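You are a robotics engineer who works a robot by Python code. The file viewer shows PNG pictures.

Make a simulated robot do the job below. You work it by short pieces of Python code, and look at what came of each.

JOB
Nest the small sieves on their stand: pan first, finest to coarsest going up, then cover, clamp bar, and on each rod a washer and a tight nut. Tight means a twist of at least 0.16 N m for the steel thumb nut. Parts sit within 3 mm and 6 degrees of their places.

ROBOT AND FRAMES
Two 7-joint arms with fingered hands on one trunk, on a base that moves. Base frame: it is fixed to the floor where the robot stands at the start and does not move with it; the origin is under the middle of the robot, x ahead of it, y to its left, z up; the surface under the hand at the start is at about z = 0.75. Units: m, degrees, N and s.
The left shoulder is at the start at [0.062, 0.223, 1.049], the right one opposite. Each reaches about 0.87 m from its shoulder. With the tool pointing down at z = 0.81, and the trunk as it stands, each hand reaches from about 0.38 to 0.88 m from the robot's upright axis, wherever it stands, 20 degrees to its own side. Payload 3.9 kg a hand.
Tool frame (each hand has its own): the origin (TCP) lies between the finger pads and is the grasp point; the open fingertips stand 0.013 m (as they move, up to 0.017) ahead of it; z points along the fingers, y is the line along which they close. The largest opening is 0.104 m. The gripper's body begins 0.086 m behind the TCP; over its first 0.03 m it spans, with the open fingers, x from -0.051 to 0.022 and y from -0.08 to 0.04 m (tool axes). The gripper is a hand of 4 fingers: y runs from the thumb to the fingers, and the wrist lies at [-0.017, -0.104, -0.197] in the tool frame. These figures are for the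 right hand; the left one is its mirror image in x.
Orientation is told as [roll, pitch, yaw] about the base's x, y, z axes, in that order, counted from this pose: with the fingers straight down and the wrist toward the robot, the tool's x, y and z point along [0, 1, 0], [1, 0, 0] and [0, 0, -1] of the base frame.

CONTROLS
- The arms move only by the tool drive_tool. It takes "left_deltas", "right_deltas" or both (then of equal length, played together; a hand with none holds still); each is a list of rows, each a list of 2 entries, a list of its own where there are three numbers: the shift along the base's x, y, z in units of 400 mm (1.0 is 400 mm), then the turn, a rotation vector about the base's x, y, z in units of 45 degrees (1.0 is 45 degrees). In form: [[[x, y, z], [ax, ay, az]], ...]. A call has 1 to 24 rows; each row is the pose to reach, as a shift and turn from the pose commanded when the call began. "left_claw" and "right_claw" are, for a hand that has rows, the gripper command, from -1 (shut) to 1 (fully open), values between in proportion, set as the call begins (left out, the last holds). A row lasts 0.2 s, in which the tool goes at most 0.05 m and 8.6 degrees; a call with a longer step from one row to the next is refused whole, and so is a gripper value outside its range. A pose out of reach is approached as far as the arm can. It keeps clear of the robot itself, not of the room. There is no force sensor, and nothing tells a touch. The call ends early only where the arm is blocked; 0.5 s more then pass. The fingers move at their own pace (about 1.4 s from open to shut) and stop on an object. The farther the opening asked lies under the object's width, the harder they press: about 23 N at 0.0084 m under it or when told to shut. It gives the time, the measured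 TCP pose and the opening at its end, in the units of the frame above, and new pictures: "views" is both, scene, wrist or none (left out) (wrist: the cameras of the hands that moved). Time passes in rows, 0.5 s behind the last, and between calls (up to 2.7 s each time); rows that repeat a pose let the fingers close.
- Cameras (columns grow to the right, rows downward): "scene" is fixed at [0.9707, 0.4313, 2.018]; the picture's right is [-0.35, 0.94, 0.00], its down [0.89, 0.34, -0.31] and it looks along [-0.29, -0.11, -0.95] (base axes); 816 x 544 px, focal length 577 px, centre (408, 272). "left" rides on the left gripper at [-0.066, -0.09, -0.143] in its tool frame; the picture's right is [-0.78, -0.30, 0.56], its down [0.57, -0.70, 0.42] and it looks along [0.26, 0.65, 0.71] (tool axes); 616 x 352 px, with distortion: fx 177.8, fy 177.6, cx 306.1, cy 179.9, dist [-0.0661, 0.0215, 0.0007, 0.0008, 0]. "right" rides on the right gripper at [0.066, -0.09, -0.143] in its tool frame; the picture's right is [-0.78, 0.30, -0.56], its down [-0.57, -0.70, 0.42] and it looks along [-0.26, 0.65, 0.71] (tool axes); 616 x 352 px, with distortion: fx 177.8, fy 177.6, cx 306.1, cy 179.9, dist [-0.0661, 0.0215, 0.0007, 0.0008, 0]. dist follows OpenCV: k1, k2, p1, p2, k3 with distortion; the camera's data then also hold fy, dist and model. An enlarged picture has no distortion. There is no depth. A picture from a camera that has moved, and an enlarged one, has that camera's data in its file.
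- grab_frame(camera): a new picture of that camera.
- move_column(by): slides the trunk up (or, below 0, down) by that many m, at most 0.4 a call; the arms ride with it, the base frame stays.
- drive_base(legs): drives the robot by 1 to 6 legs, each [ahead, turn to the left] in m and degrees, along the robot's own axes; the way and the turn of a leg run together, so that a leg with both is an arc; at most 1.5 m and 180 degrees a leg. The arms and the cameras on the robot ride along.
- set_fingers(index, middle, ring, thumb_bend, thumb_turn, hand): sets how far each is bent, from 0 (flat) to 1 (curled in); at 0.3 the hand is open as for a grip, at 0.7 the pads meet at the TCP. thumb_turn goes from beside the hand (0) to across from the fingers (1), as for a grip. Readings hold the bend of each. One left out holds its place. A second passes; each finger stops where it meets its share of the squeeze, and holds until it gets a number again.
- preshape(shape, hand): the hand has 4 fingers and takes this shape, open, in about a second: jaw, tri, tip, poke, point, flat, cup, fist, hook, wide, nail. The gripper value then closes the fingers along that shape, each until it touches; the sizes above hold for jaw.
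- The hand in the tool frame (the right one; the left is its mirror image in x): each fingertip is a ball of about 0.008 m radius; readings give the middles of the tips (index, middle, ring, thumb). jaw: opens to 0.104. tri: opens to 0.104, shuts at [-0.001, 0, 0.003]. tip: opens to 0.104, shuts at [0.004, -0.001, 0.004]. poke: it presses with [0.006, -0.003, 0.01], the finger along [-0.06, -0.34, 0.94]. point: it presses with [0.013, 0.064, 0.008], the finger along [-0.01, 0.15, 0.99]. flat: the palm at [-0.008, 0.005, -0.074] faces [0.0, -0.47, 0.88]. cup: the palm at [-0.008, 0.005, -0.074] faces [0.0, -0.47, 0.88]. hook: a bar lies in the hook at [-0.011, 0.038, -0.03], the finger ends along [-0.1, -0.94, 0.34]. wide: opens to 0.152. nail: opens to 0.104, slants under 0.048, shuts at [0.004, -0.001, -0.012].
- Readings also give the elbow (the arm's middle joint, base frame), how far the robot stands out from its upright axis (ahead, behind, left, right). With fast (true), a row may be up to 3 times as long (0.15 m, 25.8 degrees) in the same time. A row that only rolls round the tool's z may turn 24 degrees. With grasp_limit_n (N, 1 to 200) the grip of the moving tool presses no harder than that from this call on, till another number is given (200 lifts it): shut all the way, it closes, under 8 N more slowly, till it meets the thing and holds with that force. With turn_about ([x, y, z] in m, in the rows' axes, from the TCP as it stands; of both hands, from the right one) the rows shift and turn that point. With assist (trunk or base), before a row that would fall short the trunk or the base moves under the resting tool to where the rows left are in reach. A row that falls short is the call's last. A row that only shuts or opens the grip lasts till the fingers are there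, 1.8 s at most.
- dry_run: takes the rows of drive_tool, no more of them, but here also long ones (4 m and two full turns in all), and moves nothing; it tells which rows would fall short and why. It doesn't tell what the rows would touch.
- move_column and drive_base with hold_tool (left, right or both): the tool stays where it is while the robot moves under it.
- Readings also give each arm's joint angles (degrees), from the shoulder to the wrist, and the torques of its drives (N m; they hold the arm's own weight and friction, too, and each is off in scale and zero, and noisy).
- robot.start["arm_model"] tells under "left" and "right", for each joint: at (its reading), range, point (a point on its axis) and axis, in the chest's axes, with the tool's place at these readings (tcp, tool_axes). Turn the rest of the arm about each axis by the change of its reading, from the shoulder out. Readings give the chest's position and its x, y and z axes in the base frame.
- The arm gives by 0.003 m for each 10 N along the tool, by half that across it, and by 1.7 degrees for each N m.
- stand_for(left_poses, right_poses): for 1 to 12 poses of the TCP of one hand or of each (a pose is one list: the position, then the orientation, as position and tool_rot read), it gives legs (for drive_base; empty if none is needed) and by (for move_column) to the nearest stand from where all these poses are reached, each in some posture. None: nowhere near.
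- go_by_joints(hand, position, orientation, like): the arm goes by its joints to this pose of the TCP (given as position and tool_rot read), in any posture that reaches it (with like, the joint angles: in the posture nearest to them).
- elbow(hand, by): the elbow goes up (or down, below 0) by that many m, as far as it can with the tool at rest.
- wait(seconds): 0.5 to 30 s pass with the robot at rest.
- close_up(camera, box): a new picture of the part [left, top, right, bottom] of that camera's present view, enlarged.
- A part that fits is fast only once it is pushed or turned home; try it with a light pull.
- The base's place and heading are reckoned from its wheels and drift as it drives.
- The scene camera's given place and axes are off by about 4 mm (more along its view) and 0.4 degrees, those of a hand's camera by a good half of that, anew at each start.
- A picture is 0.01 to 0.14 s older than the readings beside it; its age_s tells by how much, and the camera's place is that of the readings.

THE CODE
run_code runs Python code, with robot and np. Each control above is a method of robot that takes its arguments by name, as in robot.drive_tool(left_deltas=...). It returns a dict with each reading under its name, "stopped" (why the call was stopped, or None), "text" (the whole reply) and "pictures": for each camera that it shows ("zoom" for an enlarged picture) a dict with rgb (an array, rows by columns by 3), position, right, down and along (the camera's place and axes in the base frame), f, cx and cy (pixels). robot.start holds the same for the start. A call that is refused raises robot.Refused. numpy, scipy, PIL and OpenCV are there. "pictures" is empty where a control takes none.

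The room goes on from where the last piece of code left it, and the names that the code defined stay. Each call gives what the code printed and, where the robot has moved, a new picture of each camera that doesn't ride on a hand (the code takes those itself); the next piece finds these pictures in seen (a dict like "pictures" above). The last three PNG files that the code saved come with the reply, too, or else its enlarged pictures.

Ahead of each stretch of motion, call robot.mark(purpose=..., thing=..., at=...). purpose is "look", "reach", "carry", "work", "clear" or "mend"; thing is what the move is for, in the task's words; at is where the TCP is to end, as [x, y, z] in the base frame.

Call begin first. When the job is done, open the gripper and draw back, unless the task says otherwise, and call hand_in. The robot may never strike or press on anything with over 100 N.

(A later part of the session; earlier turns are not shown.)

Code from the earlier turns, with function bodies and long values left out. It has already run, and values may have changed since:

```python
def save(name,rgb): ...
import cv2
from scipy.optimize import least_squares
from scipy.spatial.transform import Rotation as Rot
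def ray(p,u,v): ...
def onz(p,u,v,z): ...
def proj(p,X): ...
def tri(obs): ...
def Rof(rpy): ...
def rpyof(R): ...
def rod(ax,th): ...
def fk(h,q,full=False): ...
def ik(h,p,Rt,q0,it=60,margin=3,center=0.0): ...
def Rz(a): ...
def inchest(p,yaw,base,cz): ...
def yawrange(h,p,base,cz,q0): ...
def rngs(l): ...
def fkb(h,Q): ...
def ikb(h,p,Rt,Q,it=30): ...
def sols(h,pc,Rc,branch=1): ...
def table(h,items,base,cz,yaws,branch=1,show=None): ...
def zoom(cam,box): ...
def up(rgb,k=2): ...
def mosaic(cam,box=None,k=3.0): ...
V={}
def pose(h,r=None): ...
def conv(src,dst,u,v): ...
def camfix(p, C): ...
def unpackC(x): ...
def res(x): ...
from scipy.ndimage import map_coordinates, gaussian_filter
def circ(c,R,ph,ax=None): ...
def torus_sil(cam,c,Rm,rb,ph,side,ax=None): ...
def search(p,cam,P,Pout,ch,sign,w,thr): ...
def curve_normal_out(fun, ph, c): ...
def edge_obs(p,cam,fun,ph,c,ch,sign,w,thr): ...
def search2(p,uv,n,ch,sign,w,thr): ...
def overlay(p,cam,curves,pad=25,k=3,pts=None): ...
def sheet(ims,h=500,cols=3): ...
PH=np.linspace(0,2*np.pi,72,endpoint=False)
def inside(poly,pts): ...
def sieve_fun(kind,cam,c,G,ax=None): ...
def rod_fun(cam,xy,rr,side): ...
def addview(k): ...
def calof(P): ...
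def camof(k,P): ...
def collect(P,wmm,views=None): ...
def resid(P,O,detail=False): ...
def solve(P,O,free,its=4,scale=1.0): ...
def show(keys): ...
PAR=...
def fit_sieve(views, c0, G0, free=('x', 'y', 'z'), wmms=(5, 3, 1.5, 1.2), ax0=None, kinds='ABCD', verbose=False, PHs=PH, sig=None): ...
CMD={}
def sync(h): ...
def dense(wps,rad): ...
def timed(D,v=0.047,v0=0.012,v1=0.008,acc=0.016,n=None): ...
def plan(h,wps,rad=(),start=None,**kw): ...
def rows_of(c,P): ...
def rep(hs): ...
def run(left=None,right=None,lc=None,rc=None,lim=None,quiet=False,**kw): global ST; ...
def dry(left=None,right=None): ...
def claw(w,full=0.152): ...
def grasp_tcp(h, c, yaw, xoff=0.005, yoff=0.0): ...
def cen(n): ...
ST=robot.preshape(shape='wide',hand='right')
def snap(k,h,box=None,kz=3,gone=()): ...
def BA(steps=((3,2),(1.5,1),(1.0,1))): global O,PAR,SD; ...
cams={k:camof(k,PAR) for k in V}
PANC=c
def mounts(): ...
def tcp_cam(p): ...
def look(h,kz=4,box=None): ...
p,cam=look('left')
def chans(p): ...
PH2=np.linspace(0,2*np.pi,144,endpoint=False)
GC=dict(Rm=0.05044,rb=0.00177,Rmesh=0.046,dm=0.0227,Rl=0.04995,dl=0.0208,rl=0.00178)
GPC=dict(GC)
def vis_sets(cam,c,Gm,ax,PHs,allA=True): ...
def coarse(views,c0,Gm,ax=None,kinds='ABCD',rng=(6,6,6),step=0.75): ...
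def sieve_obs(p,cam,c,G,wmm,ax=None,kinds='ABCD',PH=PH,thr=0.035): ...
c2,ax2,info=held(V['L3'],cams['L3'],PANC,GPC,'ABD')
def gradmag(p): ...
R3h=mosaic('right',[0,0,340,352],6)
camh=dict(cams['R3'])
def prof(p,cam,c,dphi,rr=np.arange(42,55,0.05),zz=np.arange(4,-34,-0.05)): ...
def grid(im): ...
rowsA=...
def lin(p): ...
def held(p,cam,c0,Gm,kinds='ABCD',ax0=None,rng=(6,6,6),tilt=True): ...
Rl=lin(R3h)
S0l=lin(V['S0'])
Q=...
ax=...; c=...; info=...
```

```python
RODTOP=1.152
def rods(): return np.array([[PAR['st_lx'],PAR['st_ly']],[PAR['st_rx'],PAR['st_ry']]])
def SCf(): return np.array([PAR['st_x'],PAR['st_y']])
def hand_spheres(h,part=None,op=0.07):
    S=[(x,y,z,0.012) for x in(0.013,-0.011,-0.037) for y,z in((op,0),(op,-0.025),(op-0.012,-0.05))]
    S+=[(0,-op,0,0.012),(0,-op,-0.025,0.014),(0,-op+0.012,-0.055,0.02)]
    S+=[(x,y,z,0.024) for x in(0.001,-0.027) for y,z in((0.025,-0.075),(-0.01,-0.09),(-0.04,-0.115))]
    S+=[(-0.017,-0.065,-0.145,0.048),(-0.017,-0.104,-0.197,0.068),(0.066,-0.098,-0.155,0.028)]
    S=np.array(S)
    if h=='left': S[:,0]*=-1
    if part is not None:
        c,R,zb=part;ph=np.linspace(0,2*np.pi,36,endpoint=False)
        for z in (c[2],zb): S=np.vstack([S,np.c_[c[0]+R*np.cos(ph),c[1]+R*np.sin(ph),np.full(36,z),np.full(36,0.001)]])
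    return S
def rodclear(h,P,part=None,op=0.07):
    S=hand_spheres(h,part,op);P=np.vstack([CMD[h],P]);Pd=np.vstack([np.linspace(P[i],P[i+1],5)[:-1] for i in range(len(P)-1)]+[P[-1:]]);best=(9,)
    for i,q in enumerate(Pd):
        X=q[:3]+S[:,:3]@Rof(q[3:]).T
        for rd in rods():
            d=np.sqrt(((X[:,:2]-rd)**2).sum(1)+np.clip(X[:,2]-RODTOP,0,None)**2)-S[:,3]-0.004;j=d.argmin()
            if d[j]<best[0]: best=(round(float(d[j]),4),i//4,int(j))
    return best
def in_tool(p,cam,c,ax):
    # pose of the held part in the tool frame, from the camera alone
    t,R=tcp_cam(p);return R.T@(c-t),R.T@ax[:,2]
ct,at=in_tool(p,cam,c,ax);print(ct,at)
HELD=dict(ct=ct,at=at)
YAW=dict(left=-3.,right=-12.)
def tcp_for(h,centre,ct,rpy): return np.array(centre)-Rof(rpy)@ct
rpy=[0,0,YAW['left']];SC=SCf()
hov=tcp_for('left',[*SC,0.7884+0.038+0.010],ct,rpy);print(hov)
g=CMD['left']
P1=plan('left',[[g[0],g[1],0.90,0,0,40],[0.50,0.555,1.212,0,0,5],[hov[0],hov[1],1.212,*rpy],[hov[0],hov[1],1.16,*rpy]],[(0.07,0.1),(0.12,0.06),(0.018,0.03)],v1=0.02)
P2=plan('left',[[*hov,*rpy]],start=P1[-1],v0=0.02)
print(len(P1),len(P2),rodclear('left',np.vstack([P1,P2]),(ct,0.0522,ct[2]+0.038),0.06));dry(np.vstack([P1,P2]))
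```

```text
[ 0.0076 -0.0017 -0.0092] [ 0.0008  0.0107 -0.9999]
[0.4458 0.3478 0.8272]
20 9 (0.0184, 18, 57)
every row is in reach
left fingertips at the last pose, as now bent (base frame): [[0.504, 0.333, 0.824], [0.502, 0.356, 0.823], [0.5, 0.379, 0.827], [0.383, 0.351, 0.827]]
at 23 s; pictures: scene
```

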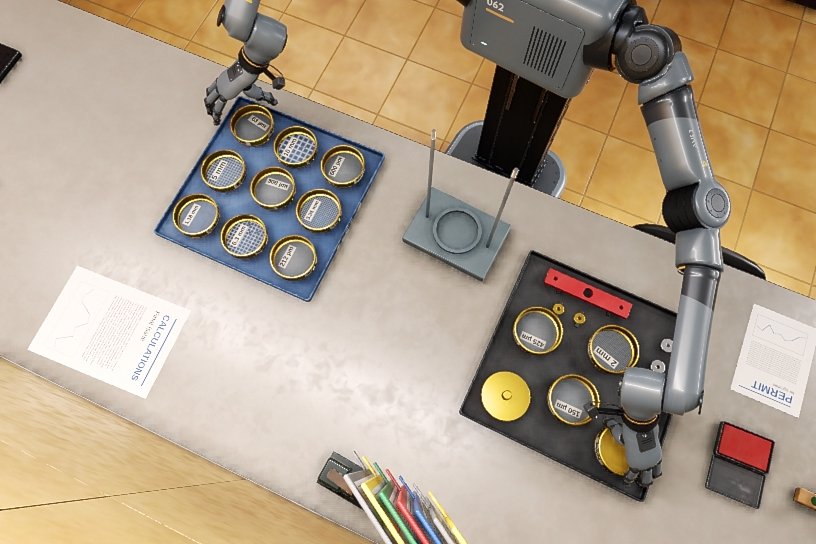

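```python
robot.mark(purpose='carry',thing='pan',at=[float(hov[0]),float(hov[1]),0.81])
P1=plan('left',[[g[0],g[1],0.90,0,0,40],[0.50,0.555,1.212,0,0,5],[hov[0],hov[1],1.212,*rpy]],[(0.07,0.1),(0.12,0.06)],v1=0.012)
print(rodclear('left',P1,(ct,0.0522,ct[2]+0.038),0.06))
run(P1)
p=snap('L4','left',[215,0,616,352],4,gone={'pan0'});cam=camfix(p,calof(PAR))
t,R=tcp_cam(p);c,ax,info=held(p,cam,t+R@ct,GPC,'ABD');print(c,np.degrees(ax[:2,2]),info,in_tool(p,cam,c,ax))
save('a.png',p['rgb'])
```

```text
(0.0264, 17, 57)
left at [ 0.4453  0.3474  1.2129  0.2     0.1    -3.1   ] err mm [-0.5 -0.4  0.9] deg [ 0.2  0.1 -0.1] open 0.092 q [111.4, 64.0, -59.0, 109.8, -89.1, 103.7, -103.2] elb [0.3747, 0.6959, 1.3164]
t 27.6 chest [0.0246, 0.3841, 1.1458] stopped None
[0.4451 0.3554 1.2199] [0.0657 2.4152] {'n': 102, 'med': 0.34397589299775155, 'inl': 96} (array([ 0.0079, -0.0008, -0.0067]), array([ 0.0443, -0.0024, -0.999 ]))
at 28 s; pictures: scene, a.png
```

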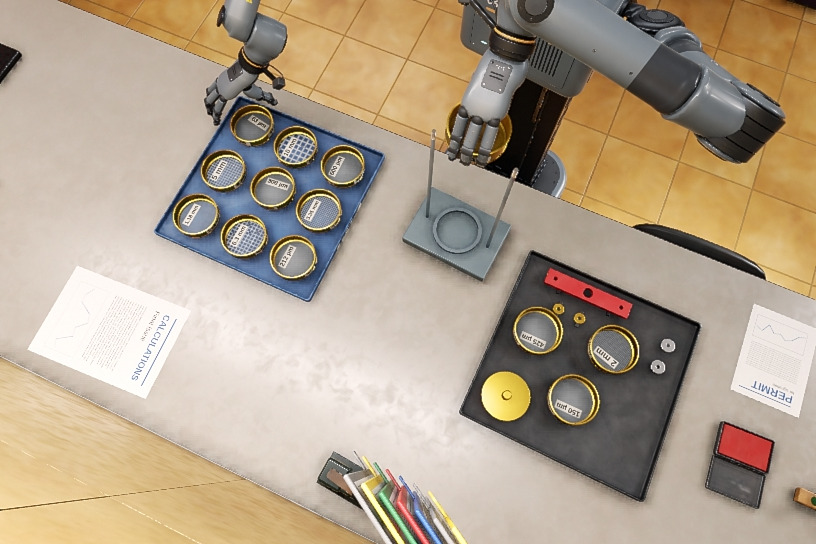

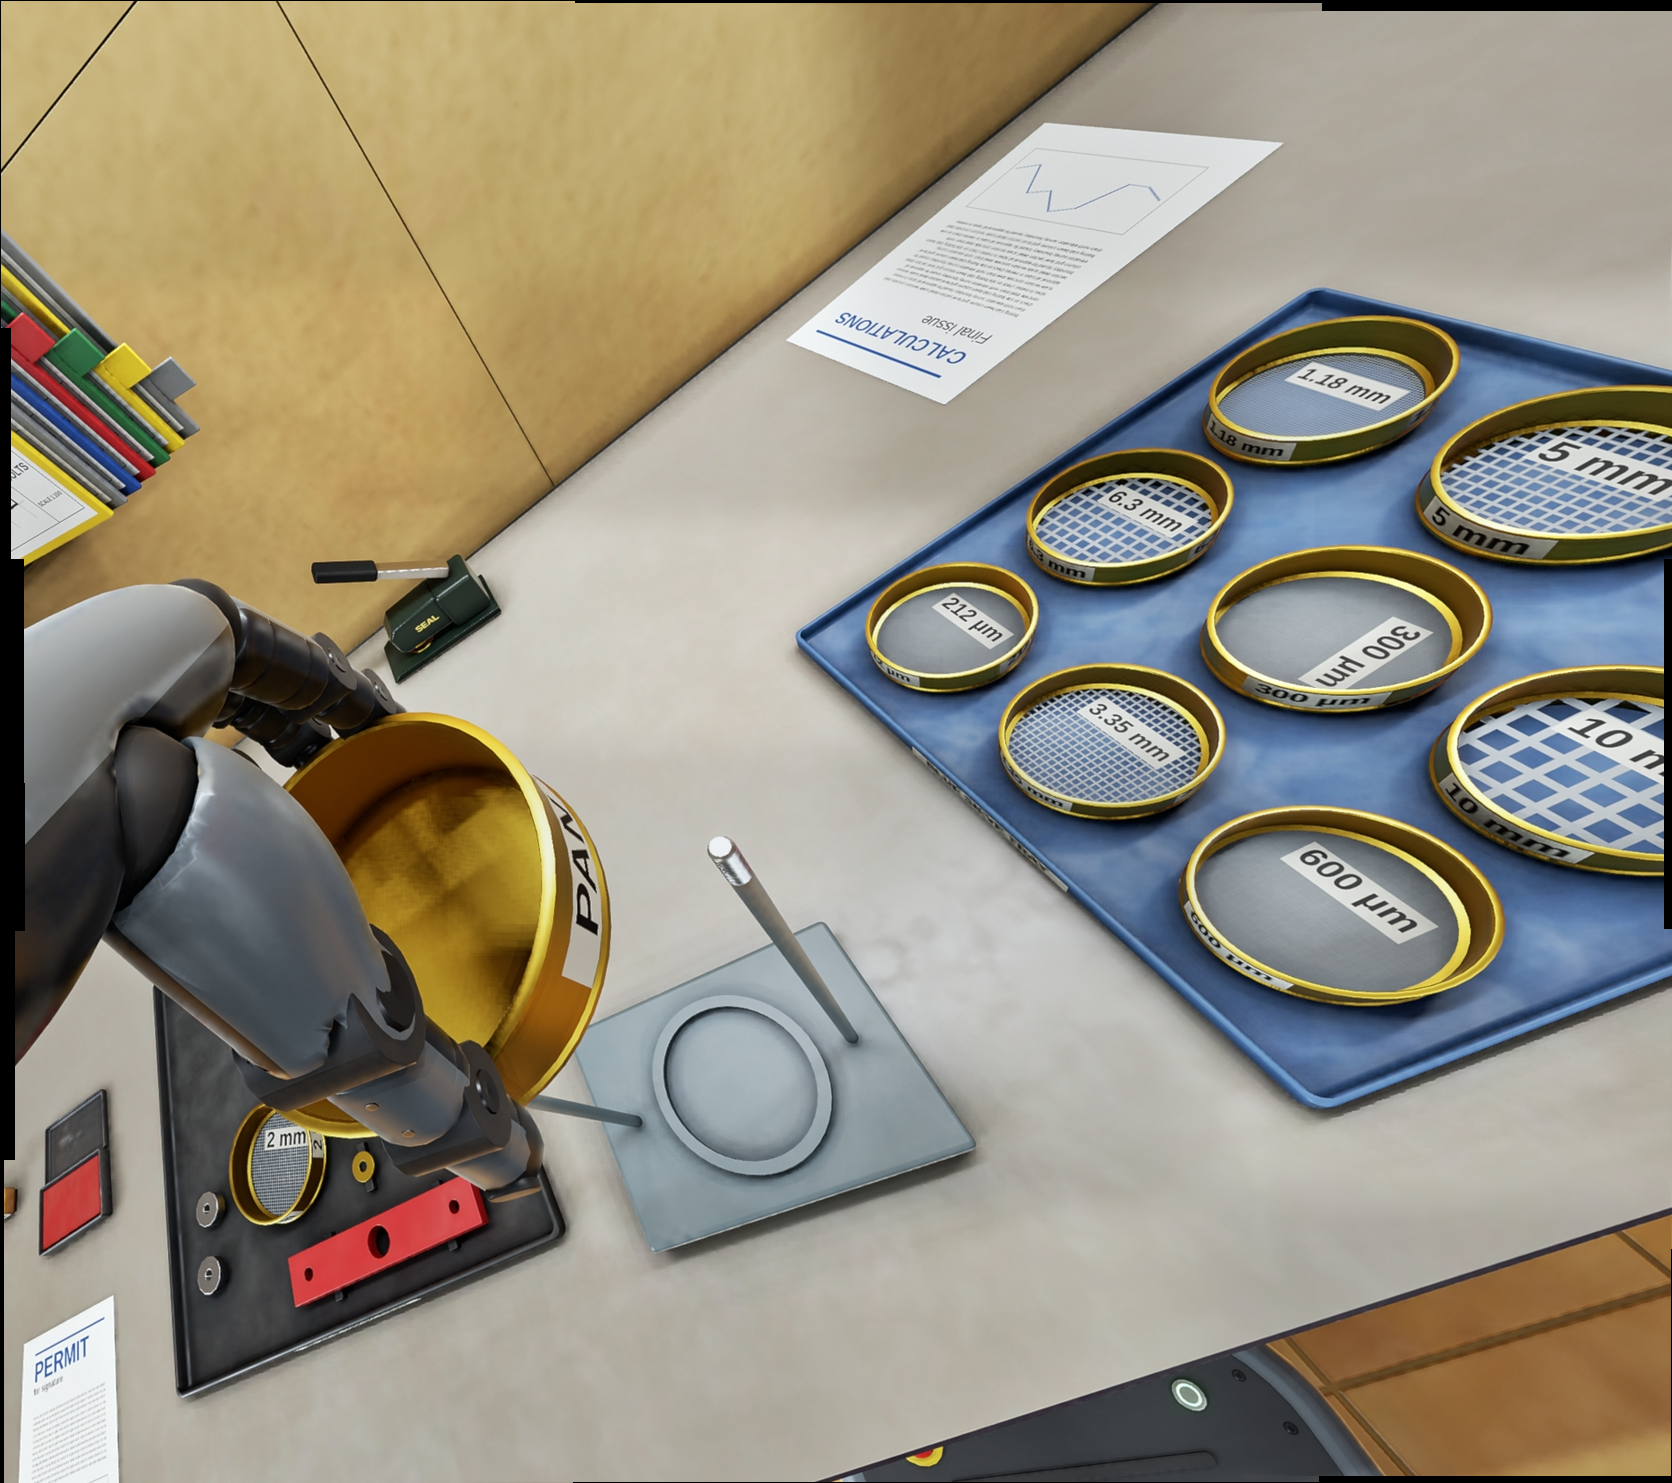

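```python
print(ST['left_fingertips'],ST['left_bend'])
zz=zoom('scene',[425,90,535,180]);save('a.png',up(zz['rgb'],1.5))
save('b.png',overlay(p,cam,[sieve_fun(kk,cam,c,GPC,ax)(PH) for kk in 'ABD'],k=2))
p2,cam2=look('left');t,R=tcp_cam(p2);c2,ax2,info=held(p2,cam2,t+R@ct,GPC,'ABD');print(in_tool(p2,cam2,c2,ax2),info)
```

```text
[[-0.0114, 0.0568, 0.0029], [0.011, 0.0565, 0.0034], [0.0343, 0.0522, 0.0001], [-0.0003, -0.0616, 0.0008]] [0.33, 0.33, 0.36, 0.36, 0.98]
(array([ 0.0079, -0.0008, -0.0067]), array([ 0.0442, -0.0019, -0.999 ])) {'n': 100, 'med': 0.3644759523013477, 'inl': 95}
at 28 s; pictures: a.png, b.png
```

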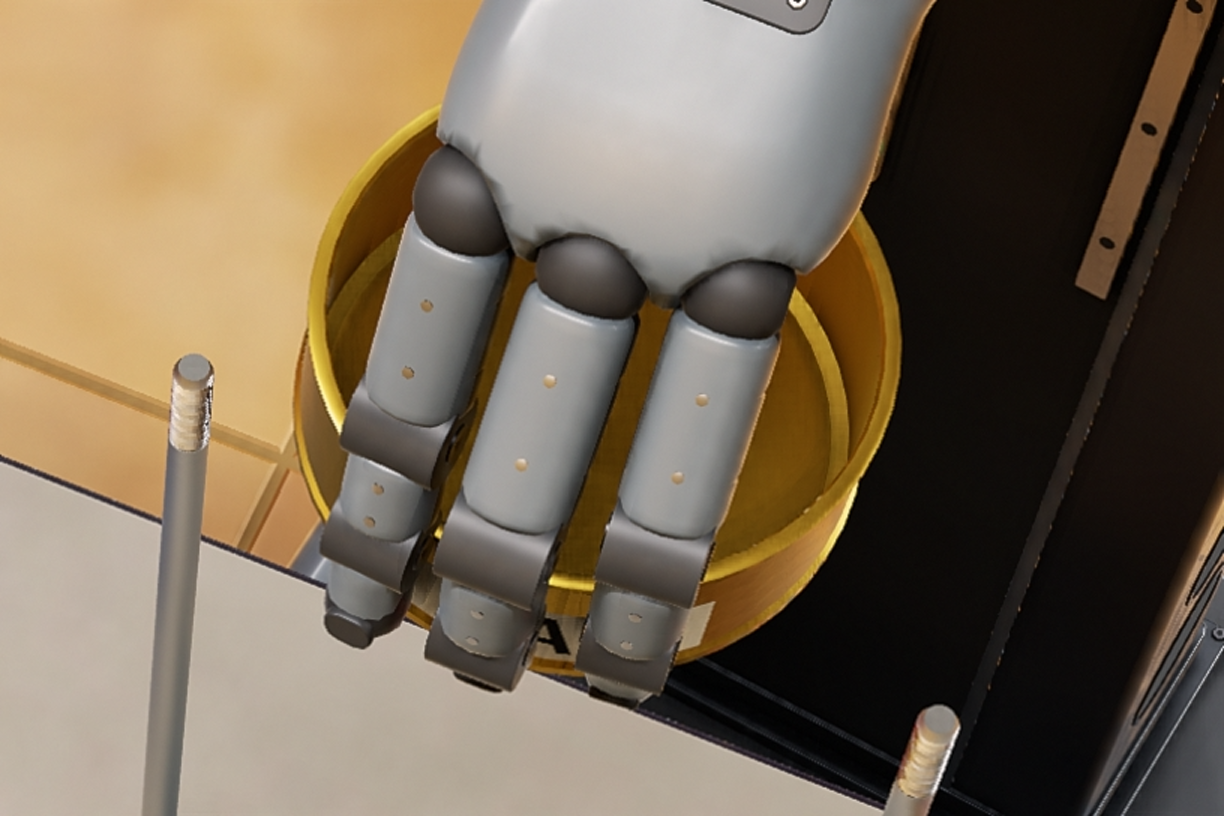

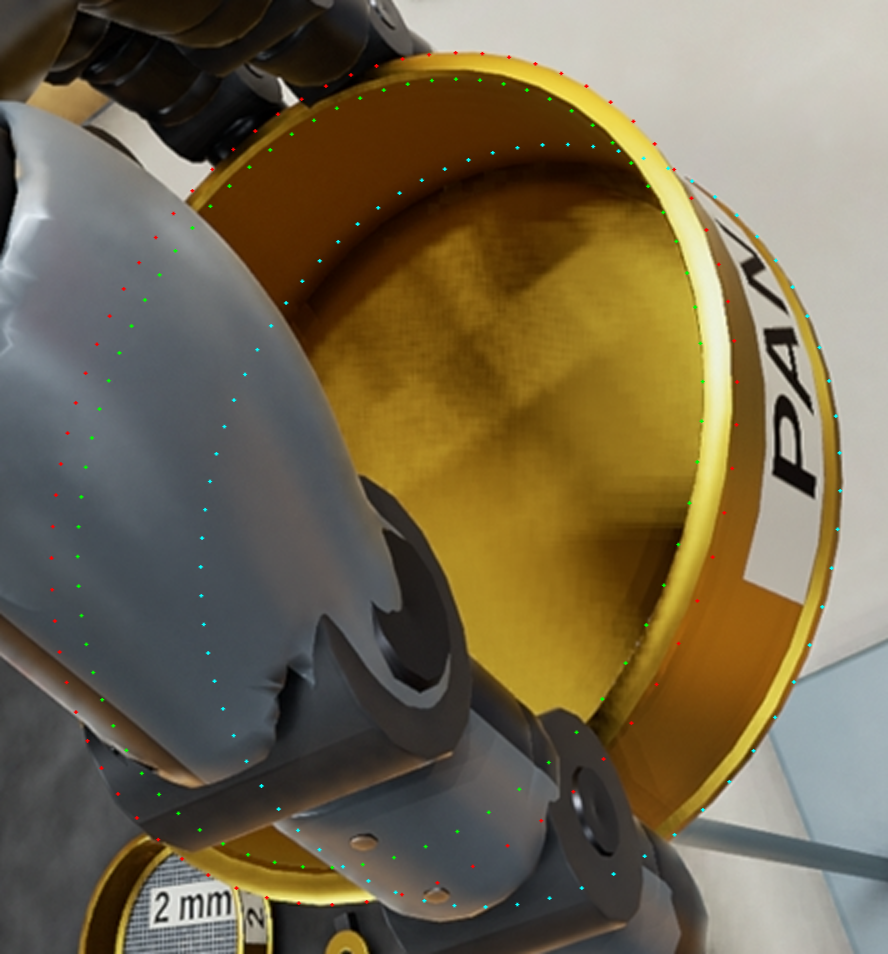

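```python
BA(((1.5,1),(1.0,1)));show(['st_x','st_y','st_z','st_lx','st_ly','st_rx','st_ry','zt']+['left%d'%j for j in range(6)]+['vL4%d'%j for j in range(6)])
def level(at,yaw):
    R=Rof([0,0,yaw]);a=R@at;v=np.cross(a,[0,0,1.]);s=np.linalg.norm(v)
    Rc=Rot.from_rotvec(v/s*np.arcsin(s)).as_matrix() if s>1e-9 else np.eye(3)
    return rpyof(Rc@R)
cam=camfix(p,calof(PAR));t,R=tcp_cam(p);c,ax,info=held(p,cam,t+R@ct,GPC,'ABD');ct,at=in_tool(p,cam,c,ax)
rpy=level(at,YAW['left']);SC=SCf();hov=tcp_for('left',[*SC,PAR['st_z']+0.038+0.010],ct,rpy);print(hov,rpy)
P2=plan('left',[[*hov[:2],1.10,*rpy],[*hov,*rpy]],[0.03])
print(rodclear('left',P2,(ct,0.0522,ct[2]+0.038),0.06))
run(P2)
p,cam=look('left',4,[215,60,520,352]);t,R=tcp_cam(p);c,ax,info=held(p,cam,t+R@ct,GPC,'ABD');print(c,np.degrees(ax[:2,2]),info,in_tool(p,cam,c,ax),ST['left_bend'])
save('a.png',overlay(p,cam,[sieve_fun(kk,cam,c,GPC,ax)(PH) for kk in 'AD']+[circ([*SC,PAR['st_z']],PAR[k],PH)[0] for k in('st_Ro','st_Ri')]+[rod_fun(cam,xy,0.004,sd)(np.linspace(0.78,0.88,12)) for xy in rods()[1:] for sd in(1,-1)],k=1.6))
```

```text
1.5 345 0.323 | 1.0 342 0.331 | 
st_x=0.4448(0.7) st_y=0.3559(0.6) st_z=0.7886(1.7) st_lx=0.4552(0.6) st_ly=0.4334(0.6) st_rx=0.4345(0.7) st_ry=0.2786(0.7) zt=0.7822(1.7) left0=-0.0008(1.1) left1=0.0036(0.9) left2=-0.0024(1.3) left3=0.0009(0.8) left4=0.0014(0.8) left5=-0.0023(0.9) vL40=0.0003(0.3) vL41=0.0001(0.4) vL42=-0.0008(0.3) vL43=-0.0009(0.7) vL44=-0.0003(0.6) vL45=0.0001(0.6)
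[0.4453 0.348  0.8295] [ 2.5158  0.1254 -2.9972]
(0.02, 10, 57)
left at [ 0.4438  0.3451  0.8314  2.5     0.     -3.1   ] err mm [-1.5 -2.9  1.9] deg [-0.  -0.1 -0.1] open 0.0942 q [82.1, 48.4, -89.7, 124.0, -134.7, 84.7, -73.5] elb [0.4321, 0.6617, 1.1642]
t 30.2 chest [0.0247, 0.3836, 1.1456] stopped None
[0.4439 0.3553 0.8373] [0.7597 1.1725] {'n': 97, 'med': 0.4169444091767165, 'inl': 94} (array([ 0.0083, -0.0014, -0.0054]), array([ 0.0651,  0.0111, -0.9978])) [0.32, 0.33, 0.36, 0.36, 0.98]
at 30 s; pictures: scene, a.png
```

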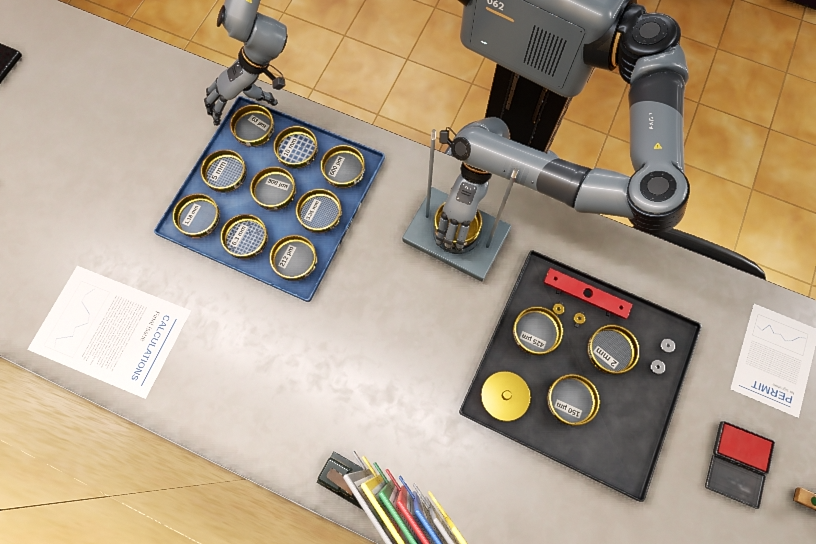

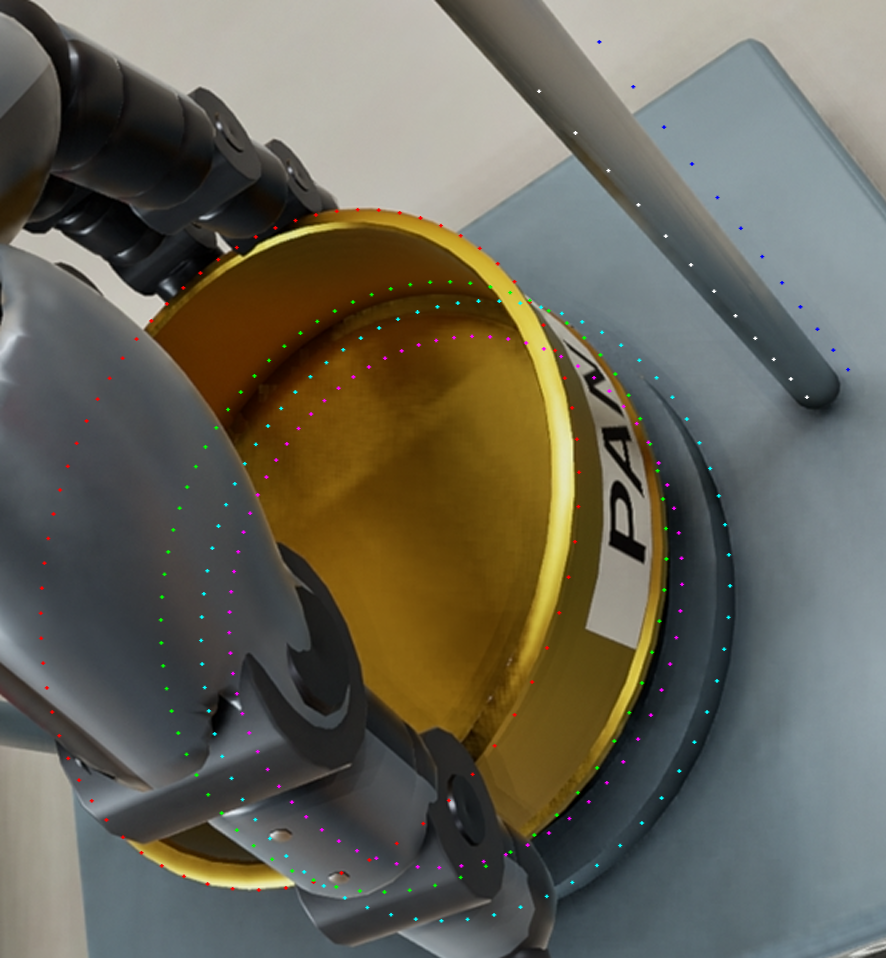

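```python
def armpts(h,r=None):
    r=r or ST;x,R,P,A=fk(h,r[h+'_joint angles'],True);Rc=np.array(r['chest axes']);c=np.array(r['chest position'])
    Rb=Rz(r['robot x, y, heading'][2]);return P@Rb.T+c,Rb@x+c
Pj,x=armpts('left');print(Pj,x)
def seg_rod(a,b):
    X=np.linspace(a,b,50);return [round(float(np.sqrt(((X[:,:2]-rd)**2).sum(1)+np.clip(X[:,2]-RODTOP,0,None)**2).min()),3) for rd in rods()]
print('forearm axis to rods',seg_rod(Pj[4],Pj[5]),seg_rod(Pj[3],Pj[4]))
ps=mosaic('scene',[395,115,545,290],5);ps['frame']=0;chans(ps);cs=camfix(ps,calof(PAR))
save('a.png',overlay(ps,cs,[rod_fun(cs,xy,0.004,sd)(np.linspace(0.78,1.15,30)) for xy in rods() for sd in(1,-1)]+[circ([*SC,PAR['st_z']],PAR['st_Ro'],PH)[0]],pad=120,k=1.5))
save('b.png',p['rgb'])
r=robot.grab_frame(camera='left');print(r['text'][:300],r['pictures']['left']['position'],p['position'],r['pictures']['left']['age_s'])
```

```text
[[0.1211 0.5219 1.1457]
 [0.1528 0.5815 1.1626]
 [0.2334 0.6134 1.1661]
 [0.4322 0.6619 1.1649]
 [0.4372 0.5546 1.1296]
 [0.3402 0.3598 1.0288]
 [0.3734 0.3599 0.985 ]] [0.4443 0.3459 0.8319]
forearm axis to rods [0.07, 0.124] [0.122, 0.276]
taken [0.351  0.2787 0.971 ] [0.351  0.2787 0.971 ] 0.036
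at 30 s; pictures: a.png, b.png
```

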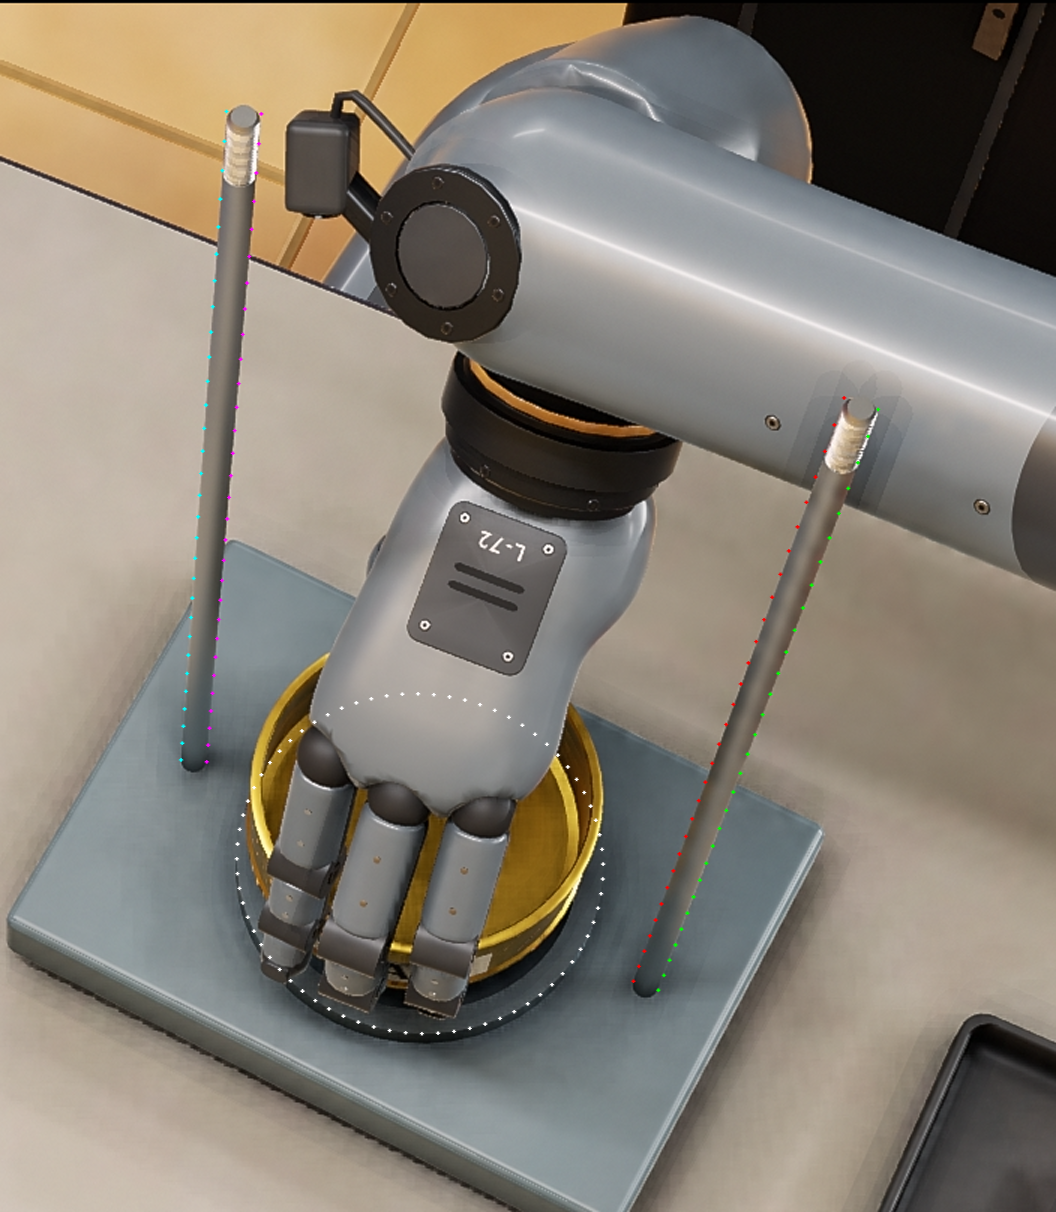

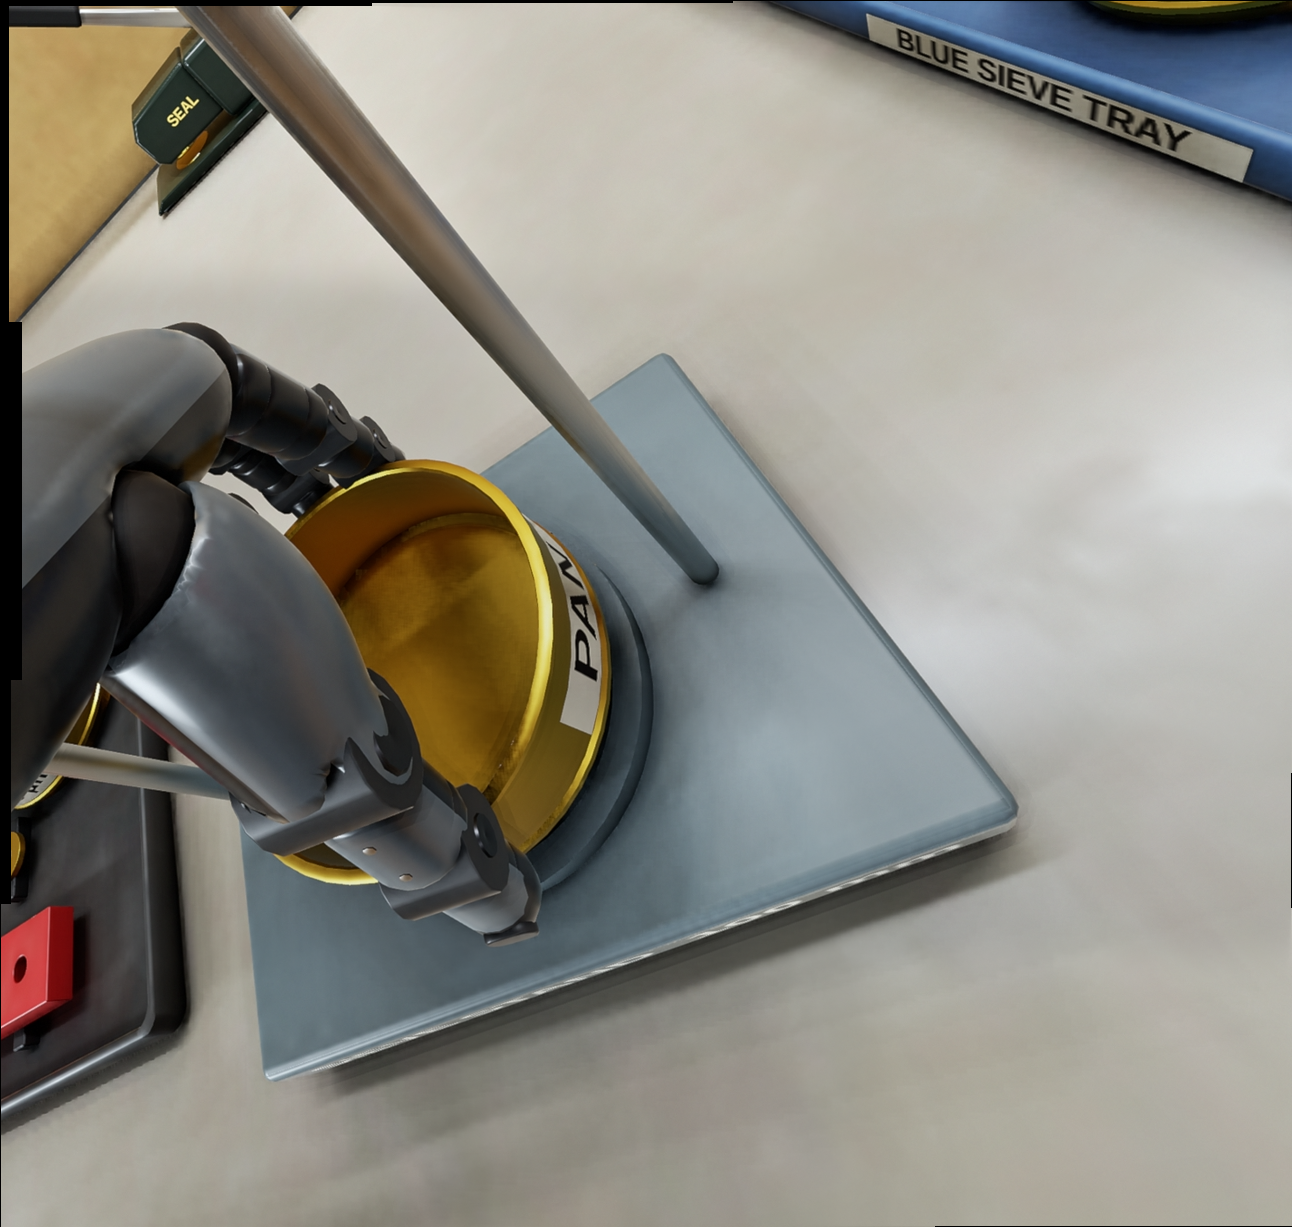

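```python
def stand_axes():
    rd=rods();v=rd[0]-rd[1];v/=np.linalg.norm(v);return np.array([v[1],-v[0],0]),np.array([v[0],v[1],0])
def plate_pts(PLT,i,s):
    u,v=stand_axes();c=np.array([*SCf(),PLT['z']])
    n,t,a,b=[(u,v,PLT['uf'],PLT['hv']),(-u,v,PLT['un'],PLT['hv']),(v,u,PLT['vl'],PLT['hu']),(-v,u,PLT['vr'],PLT['hu'])][i]
    return c+n*a+np.outer(s*(b-0.008),t),n
def plate_obs(p,cam,PLT,wmm):
    out=[];s=np.linspace(-1,1,31)
    for i in range(4):
        P,n=plate_pts(PLT,i,s)
        if (cam['position']-P[15])@n>-0.01: continue
        uv=proj(cam,P);tg=uv[-1]-uv[0];nn=np.array([tg[1],-tg[0]])/np.linalg.norm(tg);nn*=np.sign((proj(cam,P[15]+0.001*n)[0]-uv[15])@nn)
        ppm=cam['f']/((P[15]-cam['position'])@cam['along'])/1000
        t,N,ok=search2(p,uv,np.tile(nn,(31,1)),'gry',1,max(2,wmm*ppm),0.012)
        a=t-N*2*ppm-N*2;b=t+N*ppm+N*2
        ok&=(map_coordinates(p['yel'],[a[:,1],a[:,0]],order=1)<-0.015)&(map_coordinates(p['yel'],[b[:,1],b[:,0]],order=1)>-0.005)&(map_coordinates(p['yel'],[b[:,1],b[:,0]],order=1)<0.15)
        if ok.sum()>3: out.append((i,s[ok],t[ok],N[ok]))
    return out
cams={k:camof(k,PAR) for k in V}
PLT=dict(z=0.779,uf=0.074,un=0.074,vl=0.104,vr=0.104,hu=0.074,hv=0.104)
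for w in (5,2,1.2):
    OB=[(cams[k],o) for k in('S0','L0','L1','R1','L2','R2','L4') for o in plate_obs(V[k],cams[k],PLT,w)]
    def f(x):
        Q=dict(PLT);Q.update(z=x[0],uf=x[1],un=x[1],vl=x[2],vr=x[2])
        return np.concatenate([((proj(cam,plate_pts(Q,i,s)[0])-t)*n).sum(1) for cam,(i,s,t,n) in OB])
    s_=least_squares(f,[PLT['z'],PLT['uf'],PLT['vl']],loss='cauchy',x_scale=0.001);x=s_.x;PLT.update(z=x[0],uf=x[1],un=x[1],hu=x[1],vl=x[2],vr=x[2],hv=x[2])
    print(x,len(s_.fun),np.median(np.abs(s_.fun)),[(o[0],len(o[1])) for _,o in OB])
def rod_obs(p,cam,wmm,zs):
    out=[]
    for a,xy in enumerate(rods()):
        X=np.c_[np.tile(xy,(len(zs),1)),zs];dd=(X-cam['position'])@cam['along'];z=zs[dd>0.04];
        if len(z)<3: continue
        ppm=cam['f']/np.median(dd[dd>0.04])/1000;T=[]
        for sd in(1,-1):
            f=rod_fun(cam,xy,0.00395,sd);uv=proj(cam,f(z));tg=proj(cam,f(z+1e-3))-uv;nn=np.c_[tg[:,1],-tg[:,0]];nn/=np.linalg.norm(nn,axis=1)[:,None]
            t,nn,ok=search2(p,uv,nn,'gry',0,max(2,wmm*ppm),0.012);T.append((uv,t,nn,ok))
        wm=np.linalg.norm(T[0][0]-T[1][0],axis=1);wo=np.linalg.norm(T[0][1]-T[1][1],axis=1)
        ok=T[0][3]&T[1][3]&(np.abs(wo-wm)<0.06*wm+1.0)
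        if ok.sum()>2:
            for sd,(uv,t,nn,_) in zip((1,-1),T): out.append((xy,sd,z[ok],t[ok],nn[ok]))
    return out
def shiftcam(cam,d):
    q=dict(cam);Rm=Rot.from_rotvec(d[3:]).as_matrix();q.update(position=cam['position']+d[:3],right=Rm@cam['right'],down=Rm@cam['down'],along=Rm@cam['along']);return q
def locate(p,cam,wmms=(3.5,3,1.5,1.0)):
    d=np.zeros(6);sg=np.r_[[0.0015]*3,[0.003]*3];zs=np.arange(0.79,1.112,0.005)
    for w in wmms:
        c0=shiftcam(cam,d);RO=rod_obs(p,c0,w,zs);PO=plate_obs(p,c0,PLT,w+0.5)
        def f(d):
            c=shiftcam(cam,d)
            o=[((proj(c,rod_fun(c,xy,0.00395,sd)(z))-t)*n).sum(1) for xy,sd,z,t,n in RO]+[((proj(c,plate_pts(PLT,i,s)[0])-t)*n).sum(1) for i,s,t,n in PO]
            return np.concatenate(o+[0.9*d/sg])
        s=least_squares(f,d,loss='cauchy',f_scale=max(1,w),x_scale=0.001);d=s.x
    info=dict(d_mm=np.round(d[:3]*1000,1).tolist(),d_deg=np.round(np.degrees(d[3:]),2).tolist(),rods=[(('L' if xy[1]>0.36 else 'R'),len(z)) for xy,sd,z,t,n in RO[::2]],plate=[(i,len(s_)) for i,s_,t,n in PO],med=round(float(np.median(np.abs(s.fun))),2))
    return shiftcam(cam,d),info
camL,info=locate(p,cam);print(info)
c,ax,info=held(p,camL,c+(camL['position']-cam['position']),GPC,'ABD');print('hand',c,np.degrees(ax[:2,2]),info)
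psl=lin(ps);c3,ax3,Q,info=fit_sieve([(psl,cs)],c,GPC,('x','y'),wmms=(3,1.5,1),ax0=ax,kinds='AD',PHs=PH2);print('scene',c3,info)
c4,ax4,Q,info=fit_sieve([(psl,cs),(lin(p),camL)],c,GPC,('x','y','z','a','b'),wmms=(1,0.7),ax0=ax,kinds='AD',PHs=PH2);print('both',c4,np.degrees(ax4[:2,2]),info,'target',SC)
save('a.png',overlay(p,camL,[sieve_fun(kk,camL,c4,GPC,ax4)(PH) for kk in 'AD']+[circ([*SC,PAR['st_z']],PAR[k],PH)[0] for k in('st_Ro',)]+[rod_fun(camL,xy,0.004,sd)(np.linspace(0.78,0.88,12)) for xy in rods() for sd in(1,-1)]+[plate_pts(PLT,i,np.linspace(-1,1,21))[0] for i in(0,3)],k=1.2))
save('b.png',overlay(ps,cs,[sieve_fun(kk,cs,c4,GPC,ax4)(PH) for kk in 'AD'],k=3))
```

```text
[0.7772 0.0747 0.1049] 341 0.1619707003358855 [(1, 29), (3, 25), (0, 30), (2, 23), (3, 26), (0, 27), (3, 27), (2, 8), (3, 12), (0, 27), (3, 21), (2, 7), (3, 12), (0, 25), (2, 18), (3, 24)]
[0.7772 0.0747 0.1049] 349 0.15592907781099408 [(1, 29), (3, 24), (0, 29), (2, 23), (3, 27), (0, 27), (3, 28), (2, 11), (3, 14), (0, 27), (3, 20), (2, 10), (3, 13), (0, 26), (2, 18), (3, 23)]
[0.7772 0.0747 0.1049] 334 0.15204177722432732 [(1, 27), (3, 24), (0, 29), (2, 24), (3, 27), (0, 27), (3, 28), (2, 6), (3, 12), (0, 27), (3, 20), (2, 5), (3, 12), (0, 26), (2, 17), (3, 23)]
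{'d_mm': [-1.2, -1.6, -0.2], 'd_deg': [-0.04, -0.09, -0.12], 'rods': [('L', 10), ('R', 32)], 'plate': [(0, 9), (2, 17), (3, 25)], 'med': 0.24}
hand [0.443  0.3534 0.8372] [0.6724 1.2239] {'n': 95, 'med': 0.41350731600150137, 'inl': 92}
scene [0.4429 0.3532 0.8372] {'n': 86, 'med': 0.18069217712541297, 'inl': 85}
both [0.443  0.3533 0.8373] [0.8704 1.2779] {'n': 176, 'med': 0.2710111466082699, 'inl': 171} target [0.4448 0.3559]
at 30 s; pictures: a.png, b.png
```

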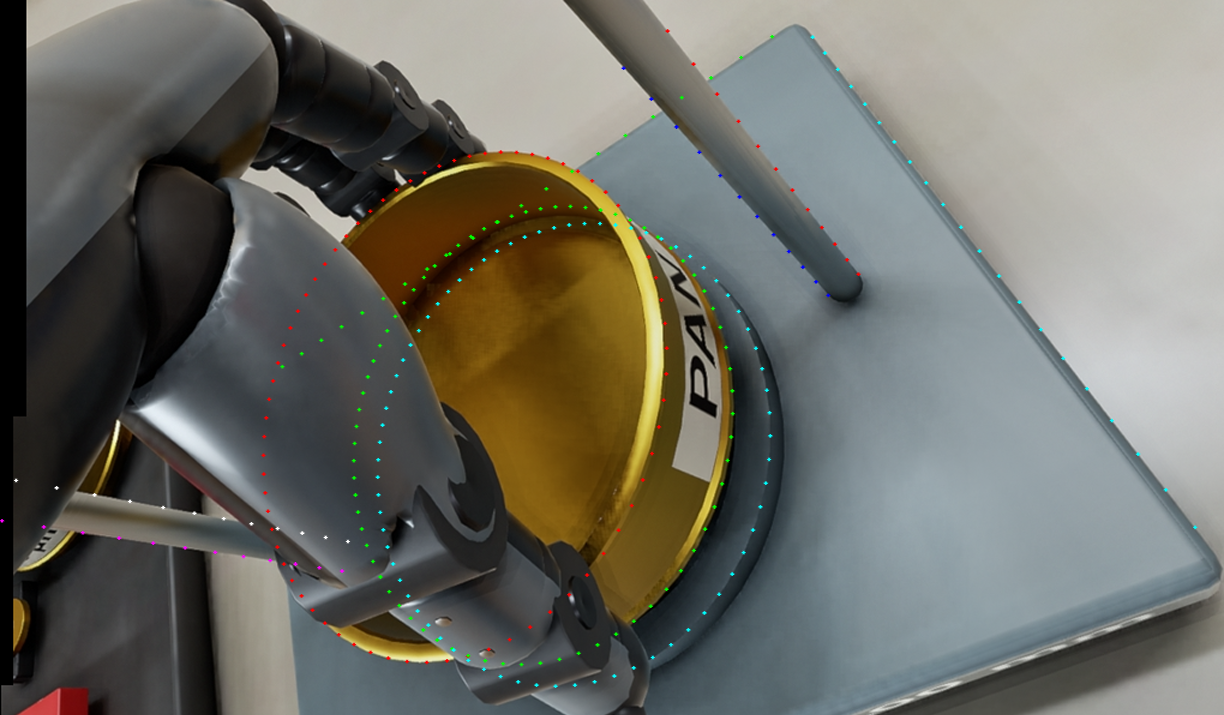

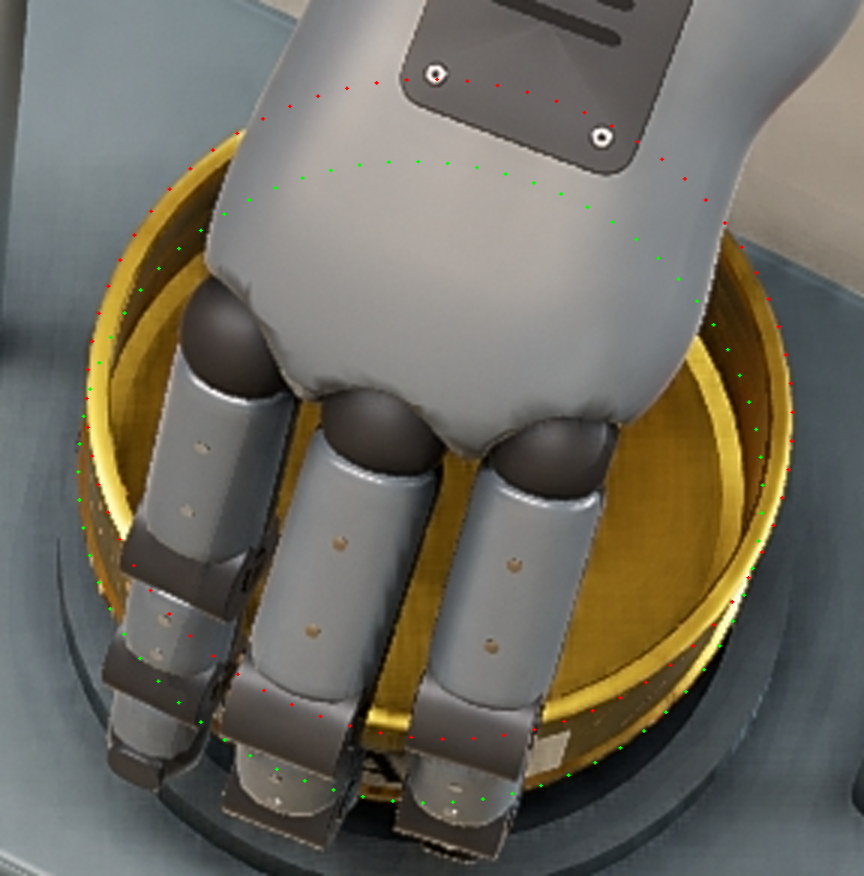

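```python
def corrected(h,c,ax,target,lev=True):
    # commanded pose that takes the held part from (c, ax) to target, level
    a=ax[:,2];v=np.cross(a,[0,0,1.]);s=np.linalg.norm(v)
    Rc=Rot.from_rotvec(v/s*np.arcsin(s)).as_matrix() if (s>1e-9 and lev) else np.eye(3)
    tcp=np.array(ST[h+'_position']);new=np.array(target)+Rc@(tcp-c)
    return np.r_[CMD[h][:3]+new-tcp,rpyof(Rc@Rof(CMD[h][3:]))]
def measure(h,c0,Gm,kinds='ABCD',scene=True,ax0=None,img=True,rng=(6,6,6)):
    p,cam=look(h,4,[215,60,520,352] if h=='left' else [96,60,401,352])
    camL,info=locate(p,cam);print(info)
    c,ax,i1=held(p,camL,np.array(c0)+(camL['position']-cam['position']),Gm,kinds,ax0=ax0,rng=rng);print('hand',c,np.round(np.degrees(ax[:2,2]),2),i1)
    ims=[]
    if scene:
        cs0=camof('S0',PAR);u=(proj(cs0,c)[0]-[V['S0']['cx'],V['S0']['cy']])/V['S0']['f']*576.9+[408,272]
        ps=zoom('scene',[u[0]-68,u[1]-45,u[0]+68,u[1]+45.6]);ps.update(cam='scene',frame=0);chans(ps);cs=camfix(ps,calof(PAR));psl=lin(ps)
        k2=kinds.replace('B','') if 'C' not in kinds else kinds
        c3,_,Q,i2=fit_sieve([(psl,cs)],c,Gm,('x','y'),wmms=(2,1.2,0.8),ax0=ax,kinds=k2,PHs=PH2);print('scene',c3,i2)
        c,ax,Q,i3=fit_sieve([(psl,cs),(lin(p),camL)],c,Gm,('x','y','z','a','b'),wmms=(0.9,0.6),ax0=ax,kinds=k2,PHs=PH2)
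        ims.append(overlay(ps,cs,[sieve_fun(kk,cs,c,Gm,ax)(PH) for kk in 'AC'],k=None))
    print('=> off centre mm',np.round(1000*(c[:2]-SCf()),1),'z %.4f'%c[2],'tilt',np.round(np.degrees(ax[:2,2]),2),'in tool',in_tool(p,camL,c,ax)[0])
    ims.append(overlay(p,camL,[sieve_fun(kk,camL,c,Gm,ax)(PH) for kk in 'AC']+[rod_fun(camL,xy,0.004,sd)(np.linspace(c[2]-0.04,c[2]+0.02,8)) for xy in rods() for sd in(1,-1)],k=None))
    if img: save('m.png',sheet(ims,700,2))
    return c,ax
x_,R_,P_,A_=fk('left',ST['left_joint angles'],True);A5=Rz(-10.4)@A_[5];print('j6 axis',A5)
save('a.png',overlay(ps,cs,[Pj[5]+np.outer(np.arange(-0.08,0.081,0.01),A5),np.linspace(Pj[4],Pj[5],12),np.array([[*rods()[0],1.15]])],pad=60,k=1.2))
tg=corrected('left',c4,ax4,[*SC,PAR['st_z']+0.038+0.002]);print(tg)
run(plan('left',[tg],v=0.004,v0=0.004,v1=0.003))
c,ax=measure('left',[*SC,PAR['st_z']+0.040],GPC,'ABD')
```

```text
j6 axis [ 0.7476 -0.3485  0.5653]
[ 0.4472  0.3508  0.8206  3.8377 -0.6771 -3.0036]
left at [ 0.4471  0.3493  0.8197  3.6    -0.9    -3.    ] err mm [-0.1 -1.5 -0.9] deg [-0.2 -0.2  0. ] open 0.0937 q [81.5, 47.3, -91.1, 122.9, -136.6, 85.0, -73.3] elb [0.4319, 0.659, 1.1621]
t 31.2 chest [0.0248, 0.3836, 1.1456] stopped None
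{'d_mm': [-1.3, -1.3, -0.1], 'd_deg': [-0.09, 0.04, -0.14], 'rods': [('L', 11), ('R', 29)], 'plate': [(0, 9), (2, 18), (3, 24)], 'med': 0.25}
hand [0.4464 0.357  0.8263] [1.03 1.09] {'n': 92, 'med': 0.20702763520484846, 'inl': 90}
scene [0.446  0.3568 0.8263] {'n': 85, 'med': 0.2575484792274321, 'inl': 84}
=> off centre mm [1.5 0.9] z 0.8266 tilt [1.41 1.  ] in tool [ 0.0068 -0.003  -0.0055]
at 31 s; pictures: scene, a.png, m.png
```

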